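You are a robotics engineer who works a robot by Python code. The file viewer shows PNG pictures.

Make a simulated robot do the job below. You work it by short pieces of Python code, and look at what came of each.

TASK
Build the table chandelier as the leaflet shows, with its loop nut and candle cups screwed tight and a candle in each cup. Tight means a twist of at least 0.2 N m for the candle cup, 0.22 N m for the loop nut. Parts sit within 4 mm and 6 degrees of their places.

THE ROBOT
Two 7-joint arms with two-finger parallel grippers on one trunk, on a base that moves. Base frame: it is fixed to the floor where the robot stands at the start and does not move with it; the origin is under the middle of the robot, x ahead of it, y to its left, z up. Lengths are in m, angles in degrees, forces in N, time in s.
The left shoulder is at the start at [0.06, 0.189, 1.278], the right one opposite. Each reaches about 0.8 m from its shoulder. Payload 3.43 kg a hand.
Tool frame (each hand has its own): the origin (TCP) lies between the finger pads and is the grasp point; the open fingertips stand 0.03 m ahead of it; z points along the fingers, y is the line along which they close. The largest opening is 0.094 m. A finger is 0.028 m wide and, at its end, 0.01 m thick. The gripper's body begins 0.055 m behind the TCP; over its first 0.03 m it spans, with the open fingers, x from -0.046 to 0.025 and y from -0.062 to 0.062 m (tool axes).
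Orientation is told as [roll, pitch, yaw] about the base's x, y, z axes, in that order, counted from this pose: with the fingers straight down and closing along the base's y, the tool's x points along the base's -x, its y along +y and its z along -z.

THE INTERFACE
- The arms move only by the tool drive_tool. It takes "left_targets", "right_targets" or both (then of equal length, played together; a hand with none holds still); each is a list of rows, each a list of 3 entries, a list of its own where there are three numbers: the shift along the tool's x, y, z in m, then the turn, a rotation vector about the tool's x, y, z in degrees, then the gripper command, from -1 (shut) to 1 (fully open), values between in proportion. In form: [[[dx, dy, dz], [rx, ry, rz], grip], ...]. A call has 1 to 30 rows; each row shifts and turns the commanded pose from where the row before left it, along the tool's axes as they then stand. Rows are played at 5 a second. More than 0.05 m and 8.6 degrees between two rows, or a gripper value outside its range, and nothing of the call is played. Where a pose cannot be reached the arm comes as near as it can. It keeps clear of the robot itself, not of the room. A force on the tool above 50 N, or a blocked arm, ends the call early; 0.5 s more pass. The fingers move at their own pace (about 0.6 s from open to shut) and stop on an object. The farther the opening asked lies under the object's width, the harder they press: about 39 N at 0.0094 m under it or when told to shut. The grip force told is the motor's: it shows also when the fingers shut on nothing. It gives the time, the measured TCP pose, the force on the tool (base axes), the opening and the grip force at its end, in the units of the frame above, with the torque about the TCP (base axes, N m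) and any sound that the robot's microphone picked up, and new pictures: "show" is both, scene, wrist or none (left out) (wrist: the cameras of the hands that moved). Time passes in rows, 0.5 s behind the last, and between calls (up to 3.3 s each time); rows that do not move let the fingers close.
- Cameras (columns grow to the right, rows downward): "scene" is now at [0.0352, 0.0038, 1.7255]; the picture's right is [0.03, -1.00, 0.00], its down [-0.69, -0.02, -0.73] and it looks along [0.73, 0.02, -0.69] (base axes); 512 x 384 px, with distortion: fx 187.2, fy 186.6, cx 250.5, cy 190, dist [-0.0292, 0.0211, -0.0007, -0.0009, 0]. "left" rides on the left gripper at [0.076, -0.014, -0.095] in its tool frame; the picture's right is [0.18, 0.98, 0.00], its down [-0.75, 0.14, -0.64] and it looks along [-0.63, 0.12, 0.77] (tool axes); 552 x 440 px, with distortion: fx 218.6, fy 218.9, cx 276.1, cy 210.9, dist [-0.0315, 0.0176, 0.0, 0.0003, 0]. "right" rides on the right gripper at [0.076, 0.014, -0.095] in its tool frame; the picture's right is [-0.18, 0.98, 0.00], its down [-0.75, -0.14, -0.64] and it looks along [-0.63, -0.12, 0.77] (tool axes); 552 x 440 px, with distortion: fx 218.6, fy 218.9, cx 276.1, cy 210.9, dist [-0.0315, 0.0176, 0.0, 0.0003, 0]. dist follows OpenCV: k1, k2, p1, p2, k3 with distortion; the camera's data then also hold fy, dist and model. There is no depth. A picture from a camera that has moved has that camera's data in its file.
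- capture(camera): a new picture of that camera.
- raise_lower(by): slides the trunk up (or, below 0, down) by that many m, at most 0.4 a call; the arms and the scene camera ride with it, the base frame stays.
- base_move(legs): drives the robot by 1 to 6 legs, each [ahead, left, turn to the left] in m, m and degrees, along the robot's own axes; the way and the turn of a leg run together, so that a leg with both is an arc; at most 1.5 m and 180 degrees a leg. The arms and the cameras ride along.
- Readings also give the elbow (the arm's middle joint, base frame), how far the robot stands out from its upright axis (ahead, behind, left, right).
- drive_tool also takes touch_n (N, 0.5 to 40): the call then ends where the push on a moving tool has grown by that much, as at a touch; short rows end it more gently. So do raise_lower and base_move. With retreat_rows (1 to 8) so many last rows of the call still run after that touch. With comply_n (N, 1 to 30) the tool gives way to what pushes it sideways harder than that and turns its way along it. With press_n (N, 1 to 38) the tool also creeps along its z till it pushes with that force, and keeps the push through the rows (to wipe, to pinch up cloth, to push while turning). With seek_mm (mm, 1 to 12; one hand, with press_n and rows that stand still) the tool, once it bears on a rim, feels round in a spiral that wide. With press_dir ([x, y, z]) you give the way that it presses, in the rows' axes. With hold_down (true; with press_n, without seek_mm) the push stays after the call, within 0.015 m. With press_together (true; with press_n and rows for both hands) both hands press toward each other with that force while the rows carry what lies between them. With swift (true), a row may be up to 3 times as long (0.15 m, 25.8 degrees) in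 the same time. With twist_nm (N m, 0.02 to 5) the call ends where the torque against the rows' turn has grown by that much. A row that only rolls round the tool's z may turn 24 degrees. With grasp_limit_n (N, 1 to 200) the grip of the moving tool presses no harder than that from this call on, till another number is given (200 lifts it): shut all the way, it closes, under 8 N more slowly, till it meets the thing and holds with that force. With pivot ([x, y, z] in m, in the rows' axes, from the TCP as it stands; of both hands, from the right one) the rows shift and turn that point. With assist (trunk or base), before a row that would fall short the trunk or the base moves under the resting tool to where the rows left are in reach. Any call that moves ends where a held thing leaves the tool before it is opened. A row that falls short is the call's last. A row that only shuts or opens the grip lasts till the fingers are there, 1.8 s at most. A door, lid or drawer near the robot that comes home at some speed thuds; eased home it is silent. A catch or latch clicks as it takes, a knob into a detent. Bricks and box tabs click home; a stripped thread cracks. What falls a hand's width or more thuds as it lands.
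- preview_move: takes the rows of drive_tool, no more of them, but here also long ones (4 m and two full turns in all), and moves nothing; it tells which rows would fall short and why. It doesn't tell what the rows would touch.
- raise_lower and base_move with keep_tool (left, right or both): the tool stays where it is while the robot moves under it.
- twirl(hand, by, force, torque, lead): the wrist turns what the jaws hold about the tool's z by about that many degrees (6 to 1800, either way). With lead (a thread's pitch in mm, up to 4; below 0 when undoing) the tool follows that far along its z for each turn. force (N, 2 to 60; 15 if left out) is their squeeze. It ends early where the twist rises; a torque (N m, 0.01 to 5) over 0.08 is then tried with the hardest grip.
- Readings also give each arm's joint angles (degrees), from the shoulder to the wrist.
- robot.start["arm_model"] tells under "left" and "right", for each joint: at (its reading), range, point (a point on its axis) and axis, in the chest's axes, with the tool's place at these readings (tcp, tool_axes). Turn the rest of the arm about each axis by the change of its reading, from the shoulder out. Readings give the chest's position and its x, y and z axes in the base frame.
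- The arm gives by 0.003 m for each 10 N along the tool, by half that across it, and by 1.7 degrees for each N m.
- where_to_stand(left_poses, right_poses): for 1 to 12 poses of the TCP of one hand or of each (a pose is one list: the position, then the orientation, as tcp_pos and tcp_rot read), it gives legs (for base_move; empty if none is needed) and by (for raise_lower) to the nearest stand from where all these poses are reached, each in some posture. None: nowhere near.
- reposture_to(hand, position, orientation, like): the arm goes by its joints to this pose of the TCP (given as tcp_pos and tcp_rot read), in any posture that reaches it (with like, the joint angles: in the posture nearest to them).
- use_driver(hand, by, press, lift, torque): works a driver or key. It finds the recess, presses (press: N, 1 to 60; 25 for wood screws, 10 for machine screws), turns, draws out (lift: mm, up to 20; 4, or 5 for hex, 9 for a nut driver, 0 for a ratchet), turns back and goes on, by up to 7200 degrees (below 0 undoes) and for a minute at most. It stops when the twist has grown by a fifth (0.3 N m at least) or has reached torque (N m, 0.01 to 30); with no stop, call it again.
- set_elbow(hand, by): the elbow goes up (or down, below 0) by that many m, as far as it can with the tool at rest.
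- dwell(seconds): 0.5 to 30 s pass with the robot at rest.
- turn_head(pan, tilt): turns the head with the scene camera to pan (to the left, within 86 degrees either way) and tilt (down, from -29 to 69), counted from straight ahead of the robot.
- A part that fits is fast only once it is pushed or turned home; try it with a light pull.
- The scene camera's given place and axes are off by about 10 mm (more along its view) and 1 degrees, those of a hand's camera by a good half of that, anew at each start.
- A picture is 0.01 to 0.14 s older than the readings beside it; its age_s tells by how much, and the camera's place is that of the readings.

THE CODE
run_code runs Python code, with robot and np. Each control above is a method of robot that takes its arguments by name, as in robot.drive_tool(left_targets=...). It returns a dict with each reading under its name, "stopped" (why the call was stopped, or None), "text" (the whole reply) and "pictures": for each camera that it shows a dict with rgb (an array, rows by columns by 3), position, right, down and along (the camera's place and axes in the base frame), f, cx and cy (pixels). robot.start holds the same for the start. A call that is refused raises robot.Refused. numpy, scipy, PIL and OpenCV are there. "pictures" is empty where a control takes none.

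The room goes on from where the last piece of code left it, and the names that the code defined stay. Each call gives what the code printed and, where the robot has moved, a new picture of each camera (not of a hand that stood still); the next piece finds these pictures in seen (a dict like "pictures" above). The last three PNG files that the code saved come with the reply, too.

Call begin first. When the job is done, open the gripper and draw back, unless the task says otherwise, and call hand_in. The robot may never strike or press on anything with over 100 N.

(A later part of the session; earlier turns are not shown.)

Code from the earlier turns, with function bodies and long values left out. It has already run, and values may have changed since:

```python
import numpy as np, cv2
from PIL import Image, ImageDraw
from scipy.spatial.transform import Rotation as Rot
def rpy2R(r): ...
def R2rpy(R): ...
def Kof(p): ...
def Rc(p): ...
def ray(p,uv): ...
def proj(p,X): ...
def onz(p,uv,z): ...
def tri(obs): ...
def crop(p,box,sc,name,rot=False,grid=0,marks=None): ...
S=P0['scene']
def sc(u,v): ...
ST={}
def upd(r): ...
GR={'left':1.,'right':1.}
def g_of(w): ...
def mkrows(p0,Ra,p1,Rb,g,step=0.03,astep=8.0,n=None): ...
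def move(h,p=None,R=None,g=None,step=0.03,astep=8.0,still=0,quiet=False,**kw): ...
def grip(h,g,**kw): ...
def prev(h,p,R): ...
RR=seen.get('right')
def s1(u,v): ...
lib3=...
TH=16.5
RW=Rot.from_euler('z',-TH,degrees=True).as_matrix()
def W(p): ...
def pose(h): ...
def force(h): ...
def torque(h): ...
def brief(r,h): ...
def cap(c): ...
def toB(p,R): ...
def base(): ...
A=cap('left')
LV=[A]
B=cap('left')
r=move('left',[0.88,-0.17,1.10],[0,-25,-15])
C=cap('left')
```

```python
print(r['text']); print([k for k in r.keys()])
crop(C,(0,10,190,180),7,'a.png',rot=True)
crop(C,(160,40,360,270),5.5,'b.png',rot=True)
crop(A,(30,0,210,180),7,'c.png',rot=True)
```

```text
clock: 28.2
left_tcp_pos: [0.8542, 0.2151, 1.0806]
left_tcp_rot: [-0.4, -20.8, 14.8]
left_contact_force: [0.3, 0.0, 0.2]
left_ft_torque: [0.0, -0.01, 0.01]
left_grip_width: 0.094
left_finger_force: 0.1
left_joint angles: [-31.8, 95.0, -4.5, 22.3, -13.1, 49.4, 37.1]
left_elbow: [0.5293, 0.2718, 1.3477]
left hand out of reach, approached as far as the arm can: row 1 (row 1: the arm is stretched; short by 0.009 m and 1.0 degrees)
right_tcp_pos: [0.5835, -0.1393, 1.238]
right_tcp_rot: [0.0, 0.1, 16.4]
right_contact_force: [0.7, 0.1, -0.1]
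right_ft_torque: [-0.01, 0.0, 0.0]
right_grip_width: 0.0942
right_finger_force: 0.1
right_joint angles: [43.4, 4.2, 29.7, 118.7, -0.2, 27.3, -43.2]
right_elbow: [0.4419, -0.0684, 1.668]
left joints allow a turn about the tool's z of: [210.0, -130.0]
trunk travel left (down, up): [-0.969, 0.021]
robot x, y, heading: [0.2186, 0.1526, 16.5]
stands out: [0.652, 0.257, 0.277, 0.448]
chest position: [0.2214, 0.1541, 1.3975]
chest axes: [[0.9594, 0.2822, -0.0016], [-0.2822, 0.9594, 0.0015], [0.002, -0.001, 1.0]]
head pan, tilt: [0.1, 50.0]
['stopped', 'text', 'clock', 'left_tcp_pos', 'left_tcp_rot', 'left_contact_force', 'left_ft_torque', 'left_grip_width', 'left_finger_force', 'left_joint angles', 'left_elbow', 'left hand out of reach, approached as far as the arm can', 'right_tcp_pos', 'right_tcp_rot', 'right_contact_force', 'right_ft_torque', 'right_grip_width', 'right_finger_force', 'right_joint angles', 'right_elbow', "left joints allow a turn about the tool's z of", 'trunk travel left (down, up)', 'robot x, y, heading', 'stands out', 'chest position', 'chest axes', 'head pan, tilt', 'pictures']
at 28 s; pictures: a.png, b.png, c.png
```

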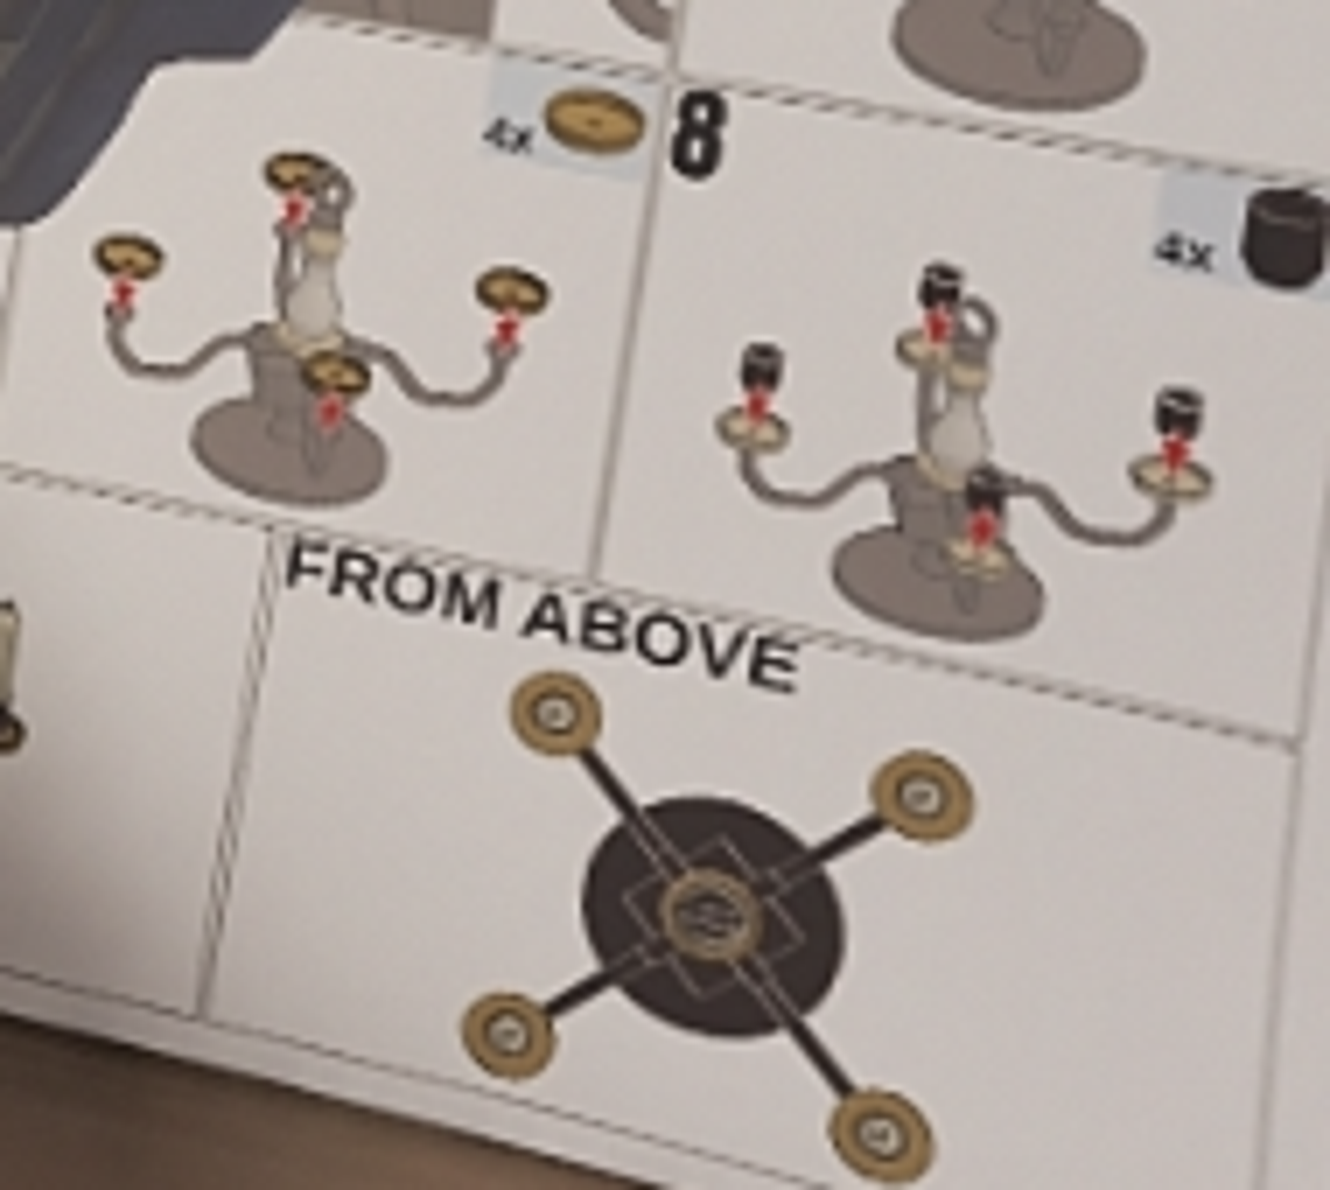

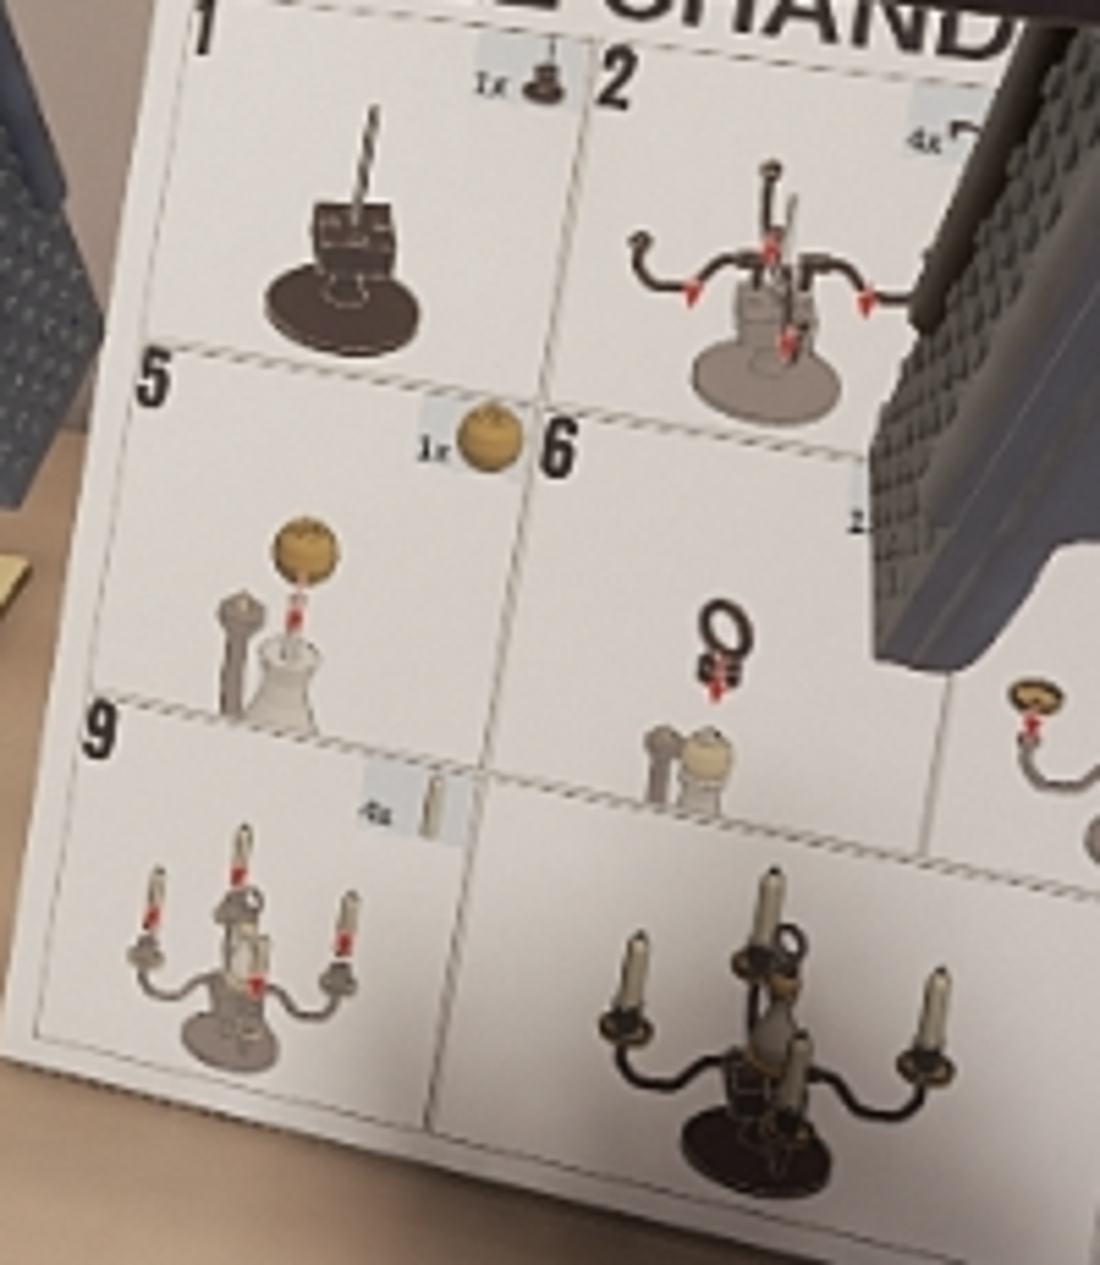

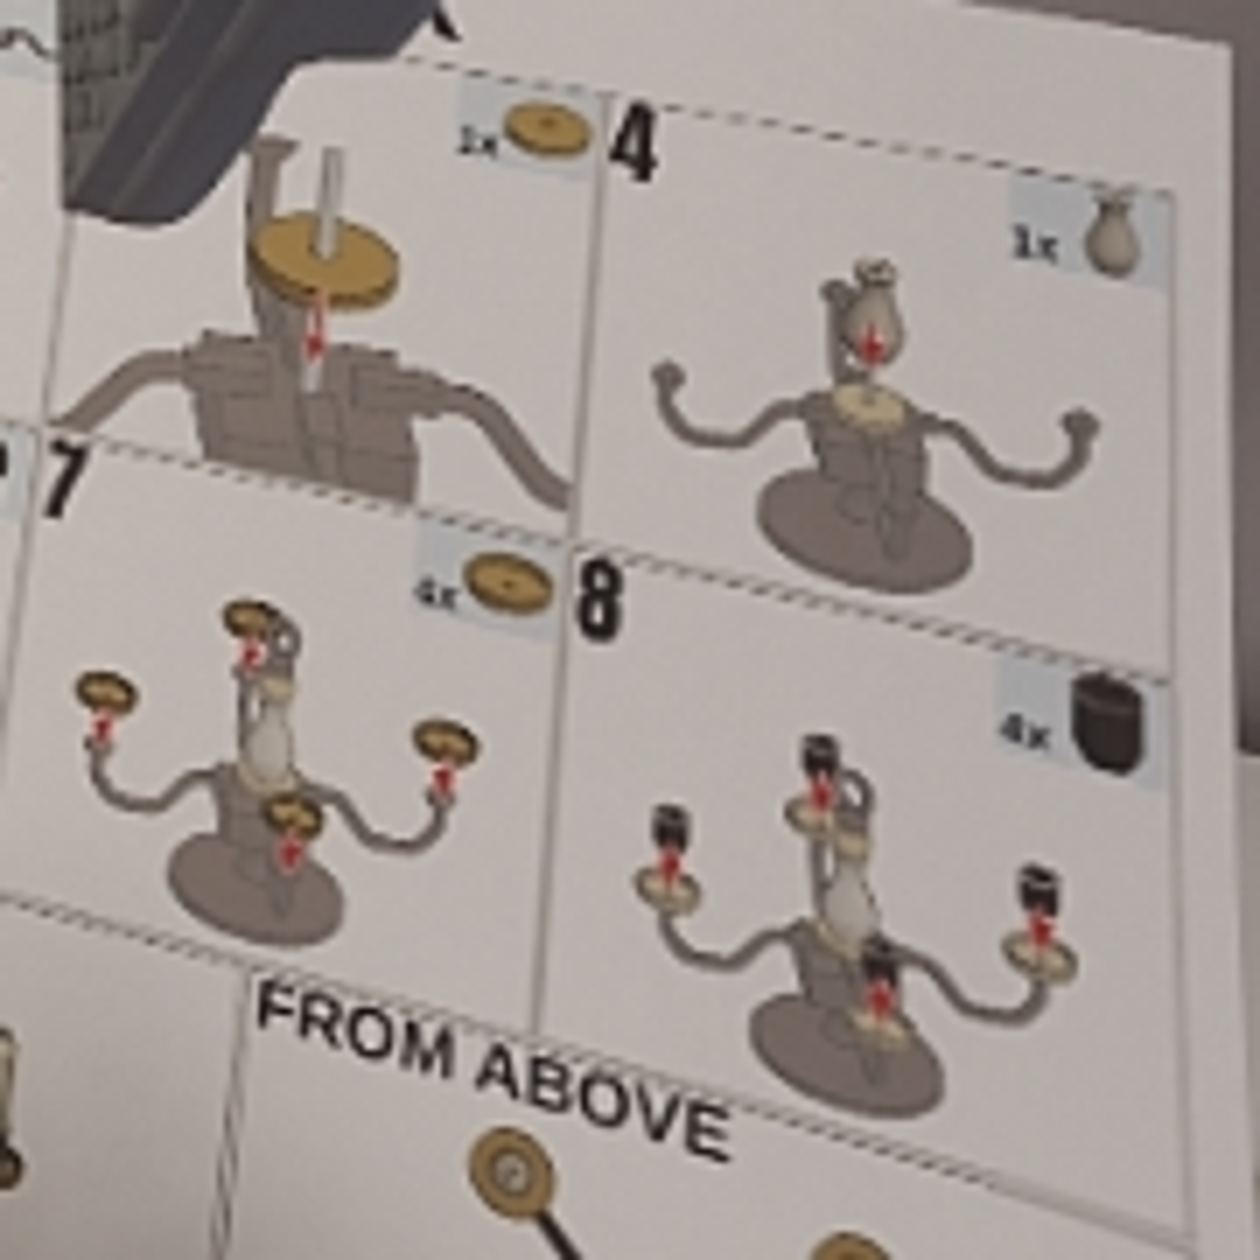

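```python
lib4=r'''
KNOWN=set(['stopped','text','clock','pictures','trunk travel left (down, up)','robot x, y, heading','stands out','chest position','chest axes','head pan, tilt']+[h+'_'+k for h in('left','right') for k in('tcp_pos','tcp_rot','contact_force','ft_torque','grip_width','finger_force','joint angles','elbow')])
def extra(r): return {k:v for k,v in r.items() if k not in KNOWN and 'joints allow' not in k}
def brief(r,h):
    p,R=pose(h)
    print(h,'pos',p.round(4),'rot',R2rpy(R).round(1),'F',force(h).round(1),'T',torque(h).round(2),'w',r[h+'_grip_width'],'gf',r[h+'_finger_force'],'stop:',r['stopped'],extra(r) or '')
class Short(Exception): pass
def move(h,p=None,R=None,g=None,step=0.03,astep=8.0,still=0,quiet=False,strict=True,**kw):
    p0,Ra=pose(h)
    if p is None:p=p0
    if R is None:R=Ra
    R=np.array(R,float)
    if R.shape==(3,):R=rpy2R(R)
    if g is not None: GR[h]=g
    rows=mkrows(p0,Ra,np.array(p,float),R,GR[h],step,astep)+[[[0,0,0],[0,0,0],GR[h]]]*still
    while rows:
        r=upd(robot.drive_tool(**{h+'_targets':rows[:30]},**kw)); rows=rows[30:]
        short=any('out of reach' in k for k in r)
        if r['stopped'] or short: break
    if not quiet or r['stopped'] or extra(r): brief(r,h)
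    if strict and (short or (r['stopped'] and 'touch_n' not in kw and 'twist_nm' not in kw)): raise Short(str(r['stopped']))
    return r
def joints(h): print(ST[h+'_joint angles'],'elbow',(RW@np.array(ST[h+'_elbow'])).round(3),'chest z',ST['chest position'][2])
'''
open('lib4.py','w').write(lib4); exec(lib4)
r=move('left',[0.76,0.20,1.12],[0,-10,0])
LV.append(cap('left'))
r=upd(robot.raise_lower(by=-0.06,keep_tool='both')); brief(r,'left'); joints('left')
r=move('left',[0.76,0.30,1.05],[0,0,0]); joints('left')
D=cap('left'); LV.append(D); crop(D,(0,0,552,300),2.5,'a.png',rot=True)
r=move('left',[0.80,0.50,1.06],[0,-5,15]); joints('left')
E=cap('left'); LV.append(E); crop(E,(0,0,552,300),2.5,'b.png',rot=True)
```

```text
left pos [0.7626 0.2005 1.1207] rot [ 0.  -9.7 -0. ] F [ 0.3 -0.3 -0.2] T [ 0.02 -0.01  0.02] w 0.094 gf 0.1 stop: None 
left pos [0.7629 0.1996 1.1191] rot [ 0.2 -9.8 -0.1] F [-0.2 -0.2 -0.3] T [-0.02  0.03  0.01] w 0.094 gf 0.0 stop: None 
[-10.1, 38.3, 15.4, 94.2, -4.6, 22.5, 14.3] elbow [0.555 0.235 1.533] chest z 1.3429
left pos [0.7596 0.3026 1.0506] rot [-0.3 -0.2 -0. ] F [0.3 1.5 0.4] T [ 0.02  0.02 -0.01] w 0.094 gf 0.0 stop: None 
[3.8, 51.0, 15.2, 84.6, 0.9, 28.8, -4.6] elbow [0.596 0.295 1.478] chest z 1.3437
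left pos [0.8    0.4978 1.0607] rot [ 0.  -4.8 15.1] F [-0.5  0.1  0.3] T [ 0.01 -0.    0.01] w 0.094 gf 0.1 stop: None 
[25.1, 62.7, 8.0, 65.4, 1.4, 39.1, -10.9] elbow [0.59  0.404 1.436] chest z 1.3437
at 36 s; pictures: scene, left, a.png, b.png
```

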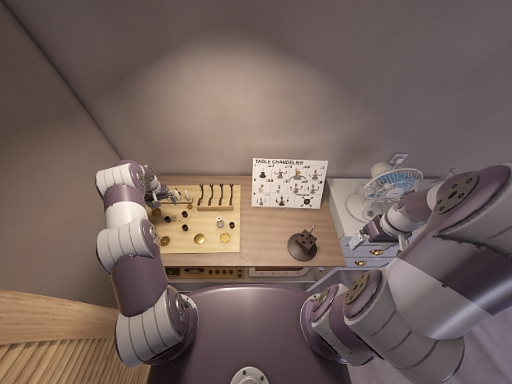

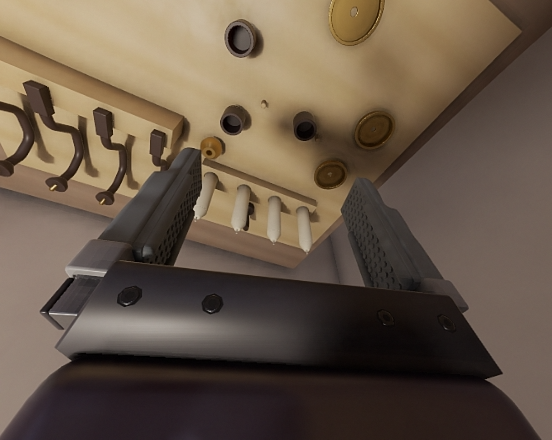

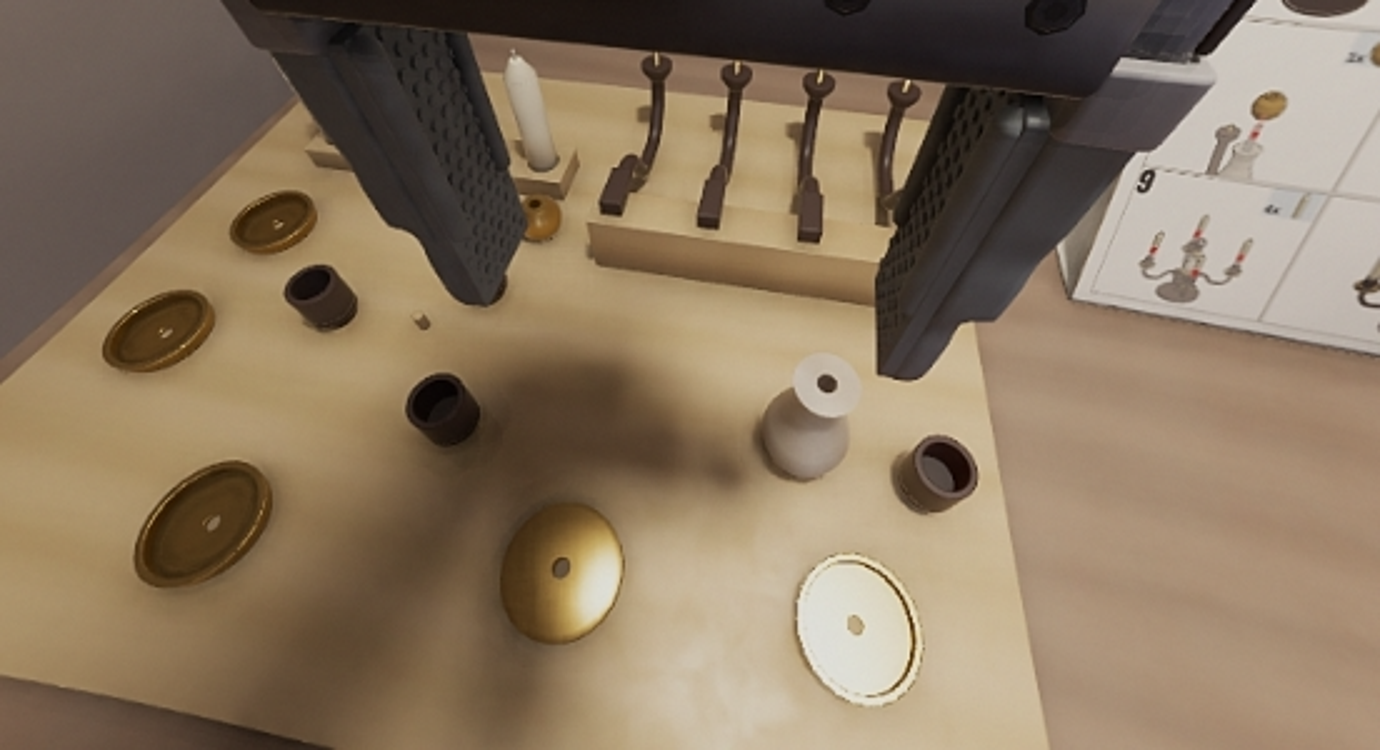

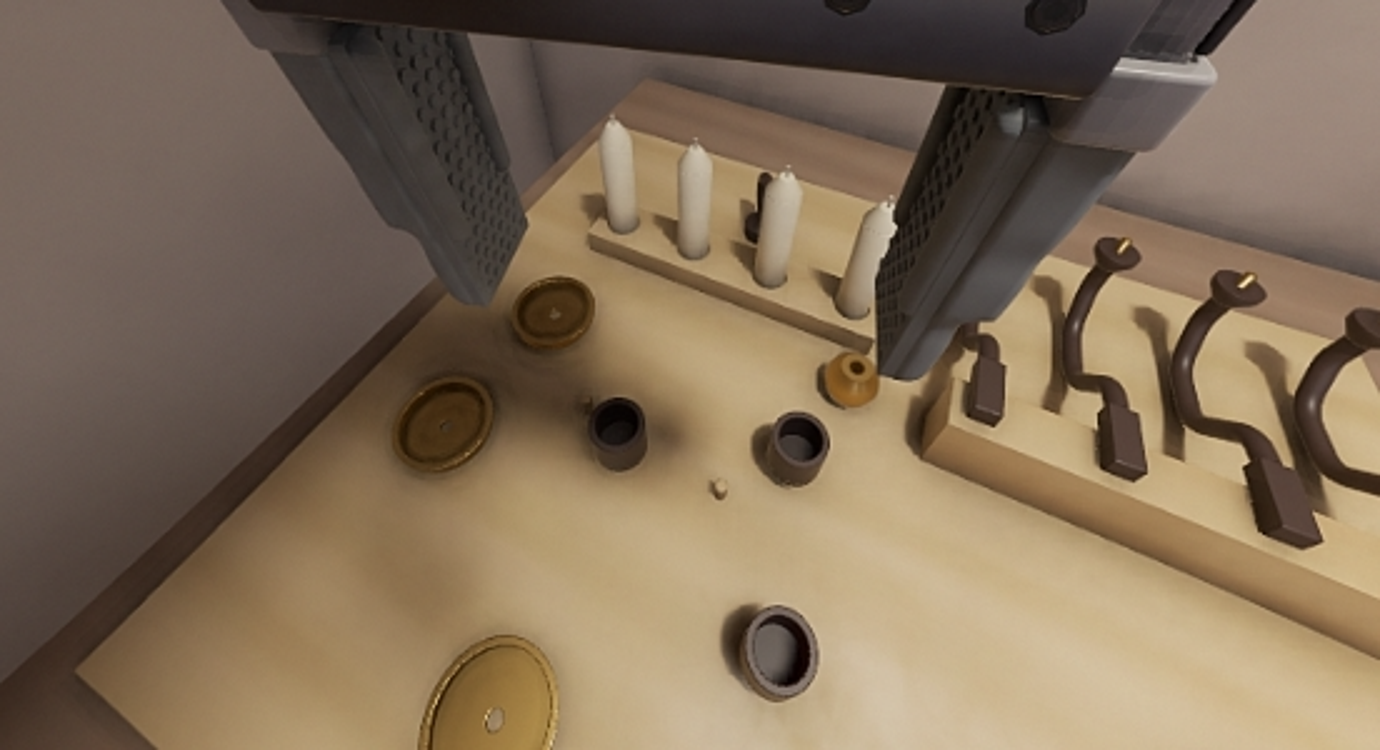

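```python
r=move('left',[0.78,0.30,1.10],[0,-10,-20],quiet=True); LV.append(cap('left'))
CAL=[]
for p,o in [([0.85,0.15,1.08],[0,-15,-80]),([0.85,0.10,1.06],[0,-20,-45]),([0.80,0.08,1.12],[0,8,-25]),([0.84,0.08,1.06],[-25,-20,-25]),([0.84,0.03,1.04],[0,-45,-20]),([0.82,0.0,1.09],[25,-20,-10]),([0.74,-0.03,1.13],[0,-25,0]),([0.80,-0.05,1.10],[0,-20,30]),([0.80,-0.05,1.10],[15,-10,60]),([0.84,0.02,1.03],[0,-15,0])]:
    try:
        r=move('left',p,o,still=2,quiet=True)
    except Short as e: print('short',p,o)
    CAL.append(cap('left'))
th=[np.array(Image.fromarray(c['rgb'][:300]).rotate(180)) for c in CAL]+[np.zeros((300,552,3),np.uint8)]*2
Image.fromarray(np.vstack([np.hstack(th[i*3:i*3+3]) for i in range(4)])).save('a.png')
```

```text
left pos [0.8475 0.1484 1.0828] rot [ -0.3 -14.7 -79.9] F [-0.1 -0.5 -0.3] T [ 0.01 -0.01 -0.01] w 0.094 gf 0.1 stop: None {'left_mean force': [0.31, -0.35, 0.29], 'right_mean force': [0.08, 0.46, 0.32]}
left pos [0.8516 0.1022 1.059 ] rot [ -0.4 -20.4 -44.9] F [-0.6 -0.9 -0.5] T [-0.04  0.    0.01] w 0.094 gf 0.1 stop: None {'left_mean force': [0.02, -0.19, 0.07], 'right_mean force': [0.2, -0.45, 0.04]}
left pos [0.8083 0.0813 1.1071] rot [ -0.4   2.2 -29.2] F [-0.1  0.6 -0.4] T [ 0.03  0.04 -0.04] w 0.094 gf 0.0 stop: None {'left hand out of reach, approached as far as the arm can': 'row 5 (row 5: joint 6 at its end (1 is at the shoulder); short by 0.016 m and 7.0 degrees)'}
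short [0.8, 0.08, 1.12] [0, 8, -25]
left pos [0.8418 0.0812 1.0604] rot [-24.9 -20.1 -25.3] F [ 0.8  0.4 -0.1] T [-0.01  0.01  0.01] w 0.094 gf 0.1 stop: None {'left_mean force': [0.35, -0.17, 0.11], 'right_mean force': [0.01, 0.12, 0.17]}
left pos [0.8394 0.0291 1.0386] rot [  0.1 -45.  -19.8] F [-0.6  0.5  0.8] T [0.01 0.05 0.02] w 0.094 gf 0.1 stop: None {'left_mean force': [0.44, 0.02, 0.33], 'right_mean force': [-0.05, -0.18, 0.05]}
left pos [8.1820e-01 4.0000e-04 1.0934e+00] rot [ 25.  -19.7  -9.9] F [0.1 0.2 0.4] T [ 0.03 -0.01 -0.04] w 0.094 gf 0.0 stop: None {'left_mean force': [-0.26, -0.06, 0.21], 'right_mean force': [-0.19, -0.15, -0.4]}
left pos [ 0.7428 -0.0271  1.1278] rot [ -0.1 -24.8  -0.2] F [ 0.2 -0.5  0.5] T [-0.02  0.01  0.01] w 0.094 gf 0.1 stop: None {'left_mean force': [-0.87, -0.76, 0.0], 'right_mean force': [0.08, -0.38, 0.11]}
left pos [ 0.7997 -0.0504  1.1008] rot [ -0.1 -20.5  30.1] F [0.8 0.4 1.1] T [-0.02 -0.02  0.  ] w 0.094 gf 0.1 stop: None {'left_mean force': [0.51, -0.13, 0.24], 'right_mean force': [0.06, 0.11, 0.1]}
left pos [ 0.7995 -0.0512  1.1005] rot [  5.3 -15.5  41.8] F [-0.4  0.1  0.7] T [-0.05  0.01 -0.02] w 0.094 gf 0.0 stop: None {'left hand out of reach, approached as far as the arm can': 'row 3 (row 3: joint 5 at its end (1 is at the shoulder); short by 0.0 m and 8.0 degrees)'}
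short [0.8, -0.05, 1.1] [15, -10, 60]
left pos [0.8294 0.0106 1.0416] rot [  0.9 -14.7   7.3] F [ 0.4  0.2 -0.6] T [-0.    0.03  0.02] w 0.094 gf 0.1 stop: None {'left hand out of reach, approached as far as the arm can': 'row 6 (row 6: joint 5 at its end (1 is at the shoulder); short by 0.02 m and 7.0 degrees)'}
short [0.84, 0.02, 1.03] [0, -15, 0]
at 56 s; pictures: scene, left, a.png
```

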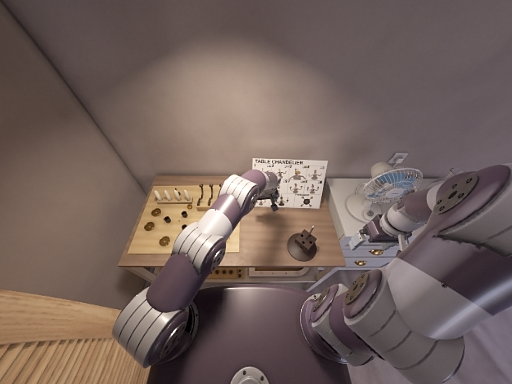

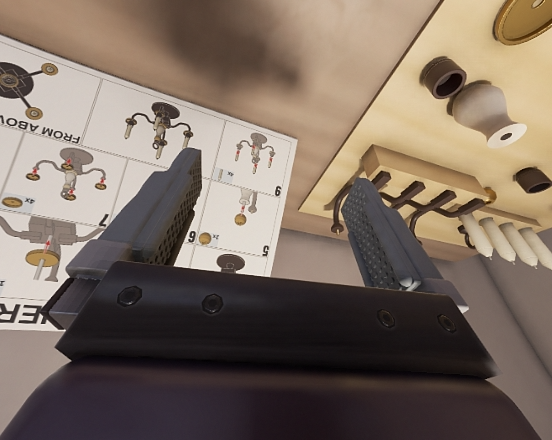

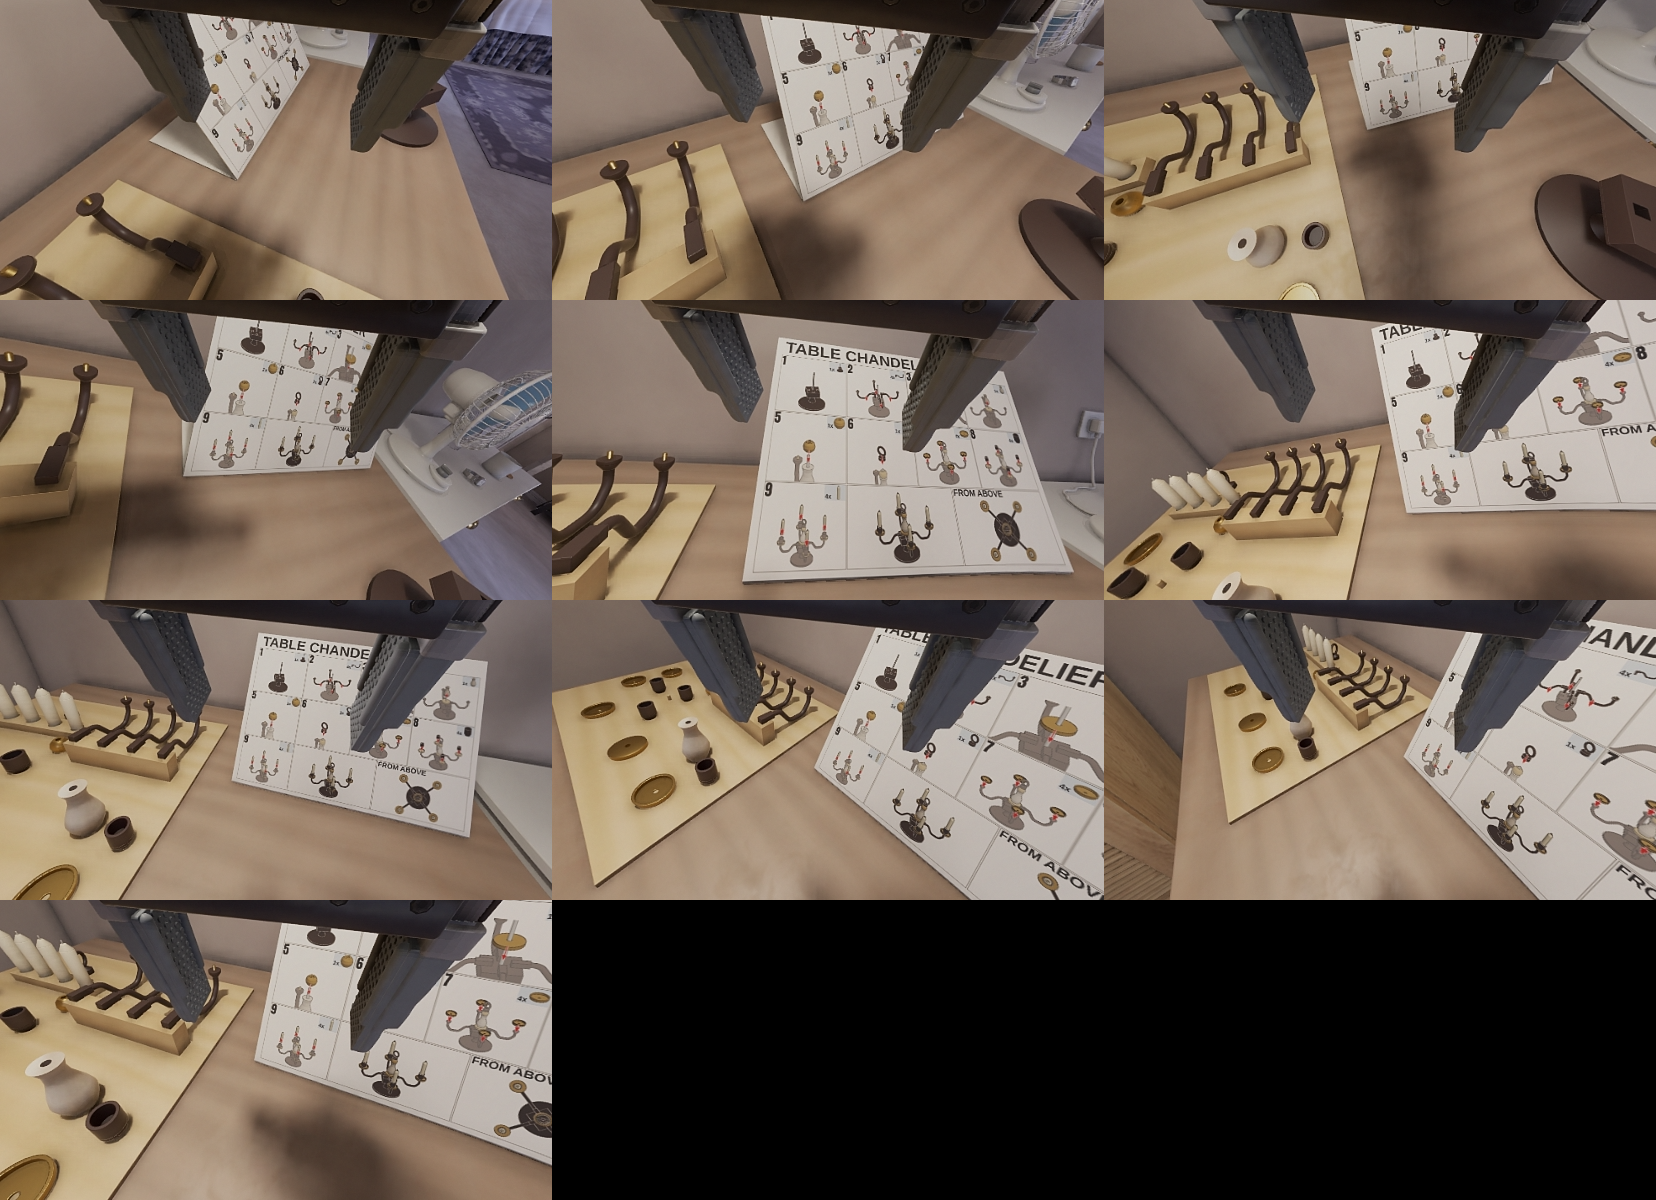

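```python
joints('left')
ALL=CAL+LV[:4]
for c in ALL[:14]:
    p,R=c['tcp']; print((R.T@(c['position']-p)).round(4), Rot.from_matrix(R.T@Rc(c)).as_rotvec(degrees=True).round(2), c['age_s'])
def ur(u,v,i): # thumbnail coords to picture
    return (551-(u-552*(i%3)),299-(v-300*(i//3)))
BL=tri([(CAL[4],ur(743,582,4)),(CAL[6],ur(232,779,6)),(CAL[0],ur(236,179,0)),(CAL[7],ur(815,768,7))]);print(BL)
BR=tri([(CAL[4],ur(1073,571,4)),(CAL[6],ur(470,836,6)),(CAL[0],ur(310,61,0))]);print(BR)
TL=tri([(CAL[4],ur(779,338,4)),(CAL[6],ur(258,633,6)),(CAL[5],ur(1372,328,5))]);print(TL)
```

```text
[-30.4, 75.0, -1.9, 59.2, 164.0, -37.4, -130.2] elbow [0.585 0.116 1.398] chest z 1.343
[ 0.0763 -0.0153 -0.0945] [-33.42 -27.63  75.97] 0.026
[ 0.0766 -0.0145 -0.0956] [-33.26 -27.53  75.91] 0.036
[ 0.0759 -0.0151 -0.096 ] [-33.31 -27.5   75.85] 0.013
[ 0.0765 -0.0159 -0.0951] [-33.32 -27.62  75.87] 0.04
[ 0.0771 -0.0137 -0.0965] [-33.23 -27.64  75.95] 0.016
[ 0.077  -0.0141 -0.0942] [-33.21 -27.67  76.  ] 0.039
[ 0.077  -0.0151 -0.0961] [-33.22 -27.65  76.03] 0.033
[ 0.0765 -0.0152 -0.0958] [-33.02 -27.56  75.91] 0.043
[ 0.077  -0.0132 -0.0958] [-33.26 -27.64  75.99] 0.022
[ 0.0763 -0.0161 -0.0945] [-33.2  -27.7   75.93] 0.034
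[ 0.0762 -0.0137 -0.0937] [-33.27 -27.56  75.96] 0.039
[ 0.0755 -0.0145 -0.0942] [-33.14 -27.76  75.79] 0.033
[ 0.0769 -0.0137 -0.0962] [-33.34 -27.73  75.92] 0.03
[ 0.0771 -0.0153 -0.0937] [-33.21 -27.71  75.91] 0.026
(array([0.93276412, 0.0675944 , 0.8219294 ]), [array([-3.8,  3.2]), array([ 0.6, -1. ]), array([ 1. , -0.4]), array([ 1.1, -0. ])])
(array([ 0.90538212, -0.3556542 ,  0.83199926]), [array([-2.7,  4.5]), array([0.1, 0.4]), array([ 0.4, -2.3])])
(array([1.08473597, 0.06101674, 1.08706974]), [array([-0.8, -0.9]), array([0.1, 0.4]), array([0.8, 0. ])])
at 56 s; pictures: none, as the robot has not moved
```

```python
from scipy.optimize import least_squares
o=BL[0]; ex=BR[0]-o; ex/=np.linalg.norm(ex); ey=TL[0]-o; ey-=ex*(ex@ey); ey/=np.linalg.norm(ey)
gm=np.ones((440,552),np.uint8)
cv2.fillPoly(gm,[np.array([(0,440),(30,305),(62,265),(98,232),(145,168),(180,142),(206,145),(206,200),(182,262),(360,280),(336,210),(352,172),(378,176),(408,212),(448,274),(476,305),(510,375),(552,440)])],0)
res=0.001
gx,gy=np.meshgrid(np.arange(-20,450)*res,np.arange(320,-20,-1)*res)
PG=o+gx[...,None]*ex+gy[...,None]*ey
def warp(c,PG,gm=gm):
    uv=proj(c,PG.reshape(-1,3)).reshape(PG.shape[:2]+(2,)).astype(np.float32)
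    Xc=(PG-c['position'])@Rc(c)
    ok=(Xc[...,2]>0.02)&(np.hypot(Xc[...,0],Xc[...,1])<1.8*Xc[...,2])
    g=cv2.remap(c['rgb'],uv[...,0],uv[...,1],cv2.INTER_CUBIC); m=cv2.remap(gm,uv[...,0],uv[...,1],cv2.INTER_NEAREST)*ok
    return g,m,uv
def matchall(views,refs,PG,sr=14,hs=14):
    Wp=[warp(c,PG) for c in views]
    G=[cv2.GaussianBlur(cv2.cvtColor(w[0],cv2.COLOR_RGB2GRAY).astype(np.float32),(0,0),1.2) for w in Wp]
    tracks=[];used=np.ones(G[0].shape,np.uint8)
    inside=np.zeros_like(used); inside[30:310,35:425]=1
    for ref in refs:
        mk=cv2.erode(Wp[ref][1].astype(np.uint8),np.ones((2*hs+3,2*hs+3)))*used*inside
        pts=cv2.goodFeaturesToTrack(G[ref],60,0.03,16,mask=mk,blockSize=11)
        if pts is None: continue
        for x,y in pts[:,0].astype(int):
            if min(x,y)<hs+sr or x>G[0].shape[1]-hs-sr-1 or y>G[0].shape[0]-hs-sr-1: continue
            cv2.circle(used,(int(x),int(y)),14,0,-1)
            T=G[ref][y-hs:y+hs+1,x-hs:x+hs+1]; tr=[]
            for i in range(len(views)):
                M=cv2.matchTemplate(G[i][y-hs-sr:y+hs+sr+1,x-hs-sr:x+hs+sr+1],T,cv2.TM_CCOEFF_NORMED)
                _,mx,_,(a,b)=cv2.minMaxLoc(M)
                if mx<0.88 or min(a,b)==0 or max(a,b)==2*sr: continue
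                X,Y=x+a-sr,y+b-sr
                if Wp[i][1][Y-hs:Y+hs+1,X-hs:X+hs+1].min()==0: continue
                dx=0.5*(M[b,a-1]-M[b,a+1])/(M[b,a-1]-2*mx+M[b,a+1]);dy=0.5*(M[b-1,a]-M[b+1,a])/(M[b-1,a]-2*mx+M[b+1,a])
                uv=cv2.getRectSubPix(Wp[i][2][...,0].copy(),(1,1),(X+dx,Y+dy))[0,0],cv2.getRectSubPix(Wp[i][2][...,1].copy(),(1,1),(X+dx,Y+dy))[0,0]
                tr.append((i,np.array(uv,float)))
            if len(tr)>=4: tracks.append((PG[y,x],tr))
    return tracks
tracks=matchall(ALL,[4,6,12,10],PG)
print(len(tracks),np.bincount([i for X,t in tracks for i,_ in t]))
def adj(c,d):
    q=dict(c);R=Rc(c);q['position']=c['position']+R@d[:3];R2=R@Rot.from_rotvec(d[3:6]).as_matrix()
    q['right'],q['down'],q['along']=R2.T;return q
def fastproj(c,R,X):
    Xc=(X-c['position'])@R;x=Xc[:,0]/Xc[:,2];y=Xc[:,1]/Xc[:,2];r2=x*x+y*y;k1,k2,p1,p2,k3=c['dist']
    f=1+k1*r2+k2*r2*r2
    return np.stack([c['f']*(x*f+2*p1*x*y+p2*(r2+2*x*x))+c['cx'],c['fy']*(y*f+p1*(r2+2*y*y)+2*p2*x*y)+c['cy']],1)
def BA(views,tracks,perview=None):
    n=len(tracks);nv=len(views)
    idx=[np.array([k for k,(X,t) in enumerate(tracks) for j,_ in t if j==i],int) for i in range(nv)]
    obs=[np.array([uv for k,(X,t) in enumerate(tracks) for j,uv in t if j==i]).reshape(-1,2) for i in range(nv)]
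    def f(x,split=False):
        X=x[6:6+3*n].reshape(-1,3);out=[]
        for i,c in enumerate(views):
            d=x[:6]+(x[6+3*n+6*i:12+3*n+6*i] if perview else 0)
            q=adj(c,d);out.append((fastproj(q,Rc(q),X[idx[i]])-obs[i]).ravel())
        if split:return out
        if perview: out.append((x[6+3*n:].reshape(-1,6)/np.array([perview[0]]*3+[perview[1]]*3)).ravel()*0.25)
        return np.concatenate(out)
    x0=np.concatenate([np.zeros(6)]+[X for X,t in tracks]+([np.zeros(6*nv)] if perview else []))
    s=least_squares(f,x0,loss='soft_l1',f_scale=0.4,x_scale=0.001,max_nfev=30)
    cov=np.linalg.inv(s.jac.T@s.jac)*0.25**2
    print('d',(s.x[:3]*1000).round(2),np.degrees(s.x[3:6]).round(3),'sd',(np.sqrt(np.diag(cov))[:3]*1000).round(2),'median',np.median(np.abs(s.fun)).round(3),[np.sqrt(np.mean(o**2)).round(2) if len(o) else None for o in f(s.x,True)])
    return s.x
x1=BA(ALL,tracks)
Tm=np.mean([c['tcp'][1].T@(c['position']-c['tcp'][0]) for c in ALL],0); Rm=Rot.from_matrix([c['tcp'][1].T@Rc(c) for c in ALL]).mean().as_matrix()
def fromtcp(c):
    q=dict(c);p,R=c['tcp'];q['position']=p+R@Tm;q['right'],q['down'],q['along']=(R@Rm).T;return q
x2=BA([fromtcp(c) for c in ALL],tracks)
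```

```text
109 [65 52 28 63 99 52 92 59 39 52 93 85 97 33]
d [-3.54 -3.2   5.88] [-0.098  1.12  -0.439] sd [0.14 0.15 0.09] median 0.297 [np.float64(0.35), np.float64(0.51), np.float64(0.45), np.float64(0.43), np.float64(0.31), np.float64(0.25), np.float64(0.62), np.float64(0.41), np.float64(0.47), np.float64(0.6), np.float64(0.23), np.float64(1.12), np.float64(1.04), np.float64(0.72)]
d [-4.   -3.09  5.11] [-0.035  0.997  0.019] sd [0.12 0.15 0.09] median 0.227 [np.float64(0.35), np.float64(0.23), np.float64(0.73), np.float64(0.19), np.float64(0.26), np.float64(0.4), np.float64(0.27), np.float64(0.67), np.float64(0.61), np.float64(0.52), np.float64(0.42), np.float64(1.42), np.float64(1.01), np.float64(0.48)]
at 56 s; pictures: none, as the robot has not moved
```

```python
def avgpose(c):
    a=fromtcp(c);q=dict(c);q['position']=(a['position']+c['position'])/2
    q['right'],q['down'],q['along']=Rot.from_matrix([Rc(a),Rc(c)]).mean().as_matrix().T;return q
n=len(tracks)
for nm,V in (('avg',[avgpose(c) for c in ALL]),('cam',ALL),('tcp',[fromtcp(c) for c in ALL])):
    x3=BA(V,tracks,perview=(0.0006,np.radians(0.08)))
    pv=x3[6+3*n:].reshape(-1,6)
    print(nm,(pv[:,:3].std(0)*1000).round(2),np.degrees(pv[:,3:].std(0)).round(3))
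    if nm=='avg': xa=x3; print(np.c_[pv[:,:3]*1000,np.degrees(pv[:,3:])].round(2))
```

```text
d [-2.93 -2.54  6.1 ] [-0.055  0.886 -0.164] sd [0.57 0.83 0.72] median 0.034 [np.float64(0.31), np.float64(0.05), np.float64(0.1), np.float64(0.13), np.float64(0.06), np.float64(0.06), np.float64(0.1), np.float64(0.13), np.float64(0.06), np.float64(0.08), np.float64(0.05), np.float64(1.14), np.float64(1.0), np.float64(0.49)]
avg [0.28 0.32 0.47] [0.038 0.051 0.027]
[[-0.13 -0.21  0.01 -0.02  0.02 -0.04]
 [-0.39 -0.03 -0.12  0.03 -0.04  0.  ]
 [ 0.76 -0.18  0.34  0.03  0.09 -0.  ]
 [ 0.12  0.19 -0.15 -0.03  0.03  0.  ]
 [-0.19  0.2  -0.14  0.03  0.03  0.01]
 [-0.04  0.29  0.26 -0.03  0.04  0.02]
 [ 0.02  0.23  0.42 -0.06  0.08 -0.02]
 [ 0.38  0.12 -1.26  0.02 -0.03  0.05]
 [-0.13 -0.35  0.02  0.05  0.03 -0.03]
 [ 0.01  0.61 -0.16 -0.05 -0.04 -0.05]
 [-0.1  -0.79  0.67  0.   -0.07  0.02]
 [-0.17 -0.03  0.44 -0.07 -0.08 -0.02]
 [-0.24 -0.11 -0.66  0.05 -0.04  0.04]
 [ 0.26 -0.02 -0.07  0.03 -0.02  0.01]]
d [-3.08 -2.65  6.29] [-0.054  0.919 -0.227] sd [0.59 0.87 0.76] median 0.034 [np.float64(0.31), np.float64(0.05), np.float64(0.1), np.float64(0.13), np.float64(0.06), np.float64(0.06), np.float64(0.1), np.float64(0.13), np.float64(0.06), np.float64(0.08), np.float64(0.05), np.float64(1.14), np.float64(1.0), np.float64(0.49)]
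cam [0.5  0.39 0.43] [0.045 0.055 0.044]
d [-2.8  -2.35  5.9 ] [-0.051  0.862 -0.1  ] sd [0.58 0.89 0.76] median 0.034 [np.float64(0.31), np.float64(0.05), np.float64(0.1), np.float64(0.13), np.float64(0.07), np.float64(0.06), np.float64(0.1), np.float64(0.13), np.float64(0.05), np.float64(0.08), np.float64(0.05), np.float64(1.14), np.float64(1.0), np.float64(0.49)]
tcp [0.38 0.37 0.75] [0.043 0.057 0.041]
at 56 s; pictures: none, as the robot has not moved
```

```python
V=[avgpose(c) for c in ALL]
X=xa[6:6+3*n].reshape(-1,3);pv=xa[6+3*n:].reshape(-1,6)
tr2=[]
for k,(X0,t) in enumerate(tracks):
    t2=[]
    for i,uv in t:
        q=adj(V[i],xa[:6]+pv[i])
        if np.linalg.norm(fastproj(q,Rc(q),X[k:k+1])[0]-uv)<0.4:t2.append((i,uv))
    if len(t2)>=4: tr2.append((X[k],t2))
xb=BA(V,tr2,perview=(0.00045,np.radians(0.05)))
DL=xb[:6].copy(); LX=xb[6:6+3*len(tr2)].reshape(-1,3)
print('cam in tool',Tm+Rm@DL[:3])
u_,s_,vt=np.linalg.svd(LX-LX.mean(0)); print('plane',LX.mean(0),vt[2],s_[2]/np.sqrt(len(LX)))
r=move('left',[0.76,0.12,1.14],[0,-15,0],strict=False)
p,o=toB([0.70,0.2,1.15],[0,0,0])
r=upd(robot.reposture_to(hand='left',position=p,orientation=o,like=[-10,40,15,95,0,30,10])); brief(r,'left'); joints('left')
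```

```text
d [-2.9  -2.7   6.04] [-0.062  0.883 -0.173] sd [0.46 0.65 0.56] median 0.034 [np.float64(0.07), np.float64(0.05), np.float64(0.1), np.float64(0.06), np.float64(0.06), np.float64(0.06), np.float64(0.06), np.float64(0.05), np.float64(0.06), np.float64(0.06), np.float64(0.06), np.float64(0.07), np.float64(0.06), np.float64(0.06)]
cam in tool [ 0.07425043 -0.01717324 -0.08877725]
plane [ 0.98481721 -0.1156927   0.93529702] [-0.86522021  0.03353737  0.50026916] 0.00013737910442185238
left pos [0.759  0.1171 1.1414] rot [ -0.  -15.1   0.1] F [ 0.6 -0.7 -0.5] T [0.01 0.01 0.02] w 0.094 gf 0.0 stop: None 
left pos [0.6998 0.2006 1.149 ] rot [-0.1  0.1  0. ] F [ 1.3  0.2 -0.3] T [-0.    0.09  0.  ] w 0.094 gf 0.0 stop: None 
[-10.6, 36.4, 2.7, 109.4, 0.2, 31.5, 10.6] elbow [0.528 0.234 1.569] chest z 1.3394
at 61 s; pictures: scene, left
```

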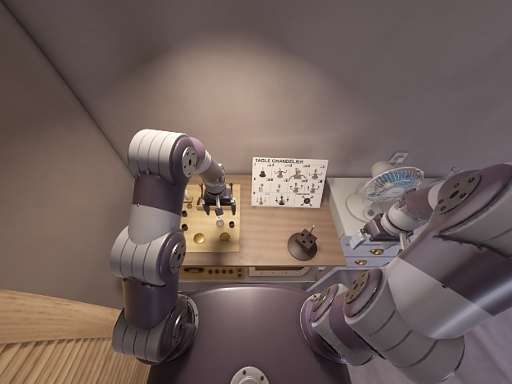

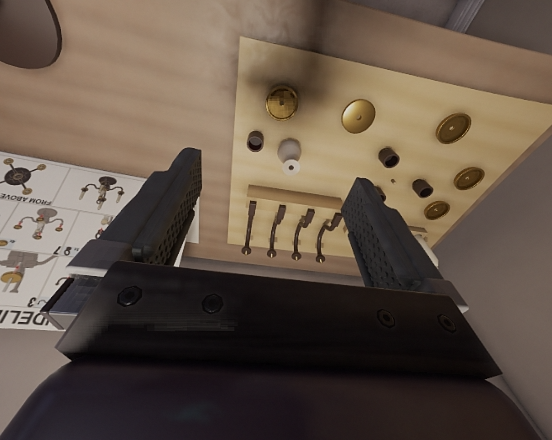

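```python
KNOWN|={'left_mean force','right_mean force'}
def fix(c):
    q=adj(avgpose(c),DL)
    # best tcp estimate from the averaged camera pose
    a=avgpose(c);R=Rc(a)@Rm.T; q['tcp']=(a['position']-R@Tm,R); return q
def capL(): return fix(cap('left'))
def intool(c):
    q=dict(c);p,R=c['tcp'];q['position']=R.T@(c['position']-p)
    for k in('right','down','along'):q[k]=R.T@c[k]
    return q
FG=[]
for g in (1,0,-0.6,-1):
    grip('left',g); c=capL(); c['w']=ST['left_grip_width']; FG.append(c)
ims=[]
for c in FG[1:]:
    w=c['w']/2; t=intool(c)
    pts=[[x,s*(w+dy),z] for s in(1,-1) for x in(-.014,.014) for z,dy in((.03,0),(.0,0),(-.02,0))]+[[0,0,0],[0,0,.03]]
    ims.append(np.array(crop(c,(200,120,360,290),4,None,marks=proj(t,pts),grid=20)))
Image.fromarray(np.hstack(ims)).save('a.png')
grip('left',1)
```

```text
left pos [0.7007 0.2002 1.1488] rot [-0.1  0.   0. ] F [-0.4 -0.7 -1.3] T [-0.03 -0.   -0.02] w 0.094 gf 0.0 stop: None 
left pos [0.7009 0.2005 1.1492] rot [ 0.   0.1 -0. ] F [ 0.5 -1.   1.4] T [0.04 0.02 0.02] w 0.0467 gf 0.1 stop: None 
left pos [0.7008 0.2    1.1507] rot [ 0.   0.1 -0. ] F [-0.1  0.4  0.5] T [0.   0.04 0.03] w 0.0187 gf 0.0 stop: None 
left pos [0.6994 0.1998 1.1494] rot [0.  0.2 0. ] F [-0.3  1.2  0.6] T [-0.01 -0.01 -0.01] w 0.0 gf 30.9 stop: None 
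left pos [0.6992 0.1991 1.1502] rot [ 0.1 -0.2 -0.1] F [ 0.5 -0.1 -0.8] T [ 0.01  0.02 -0.01] w 0.0938 gf 0.0 stop: None
at 65 s; pictures: scene, a.png
```

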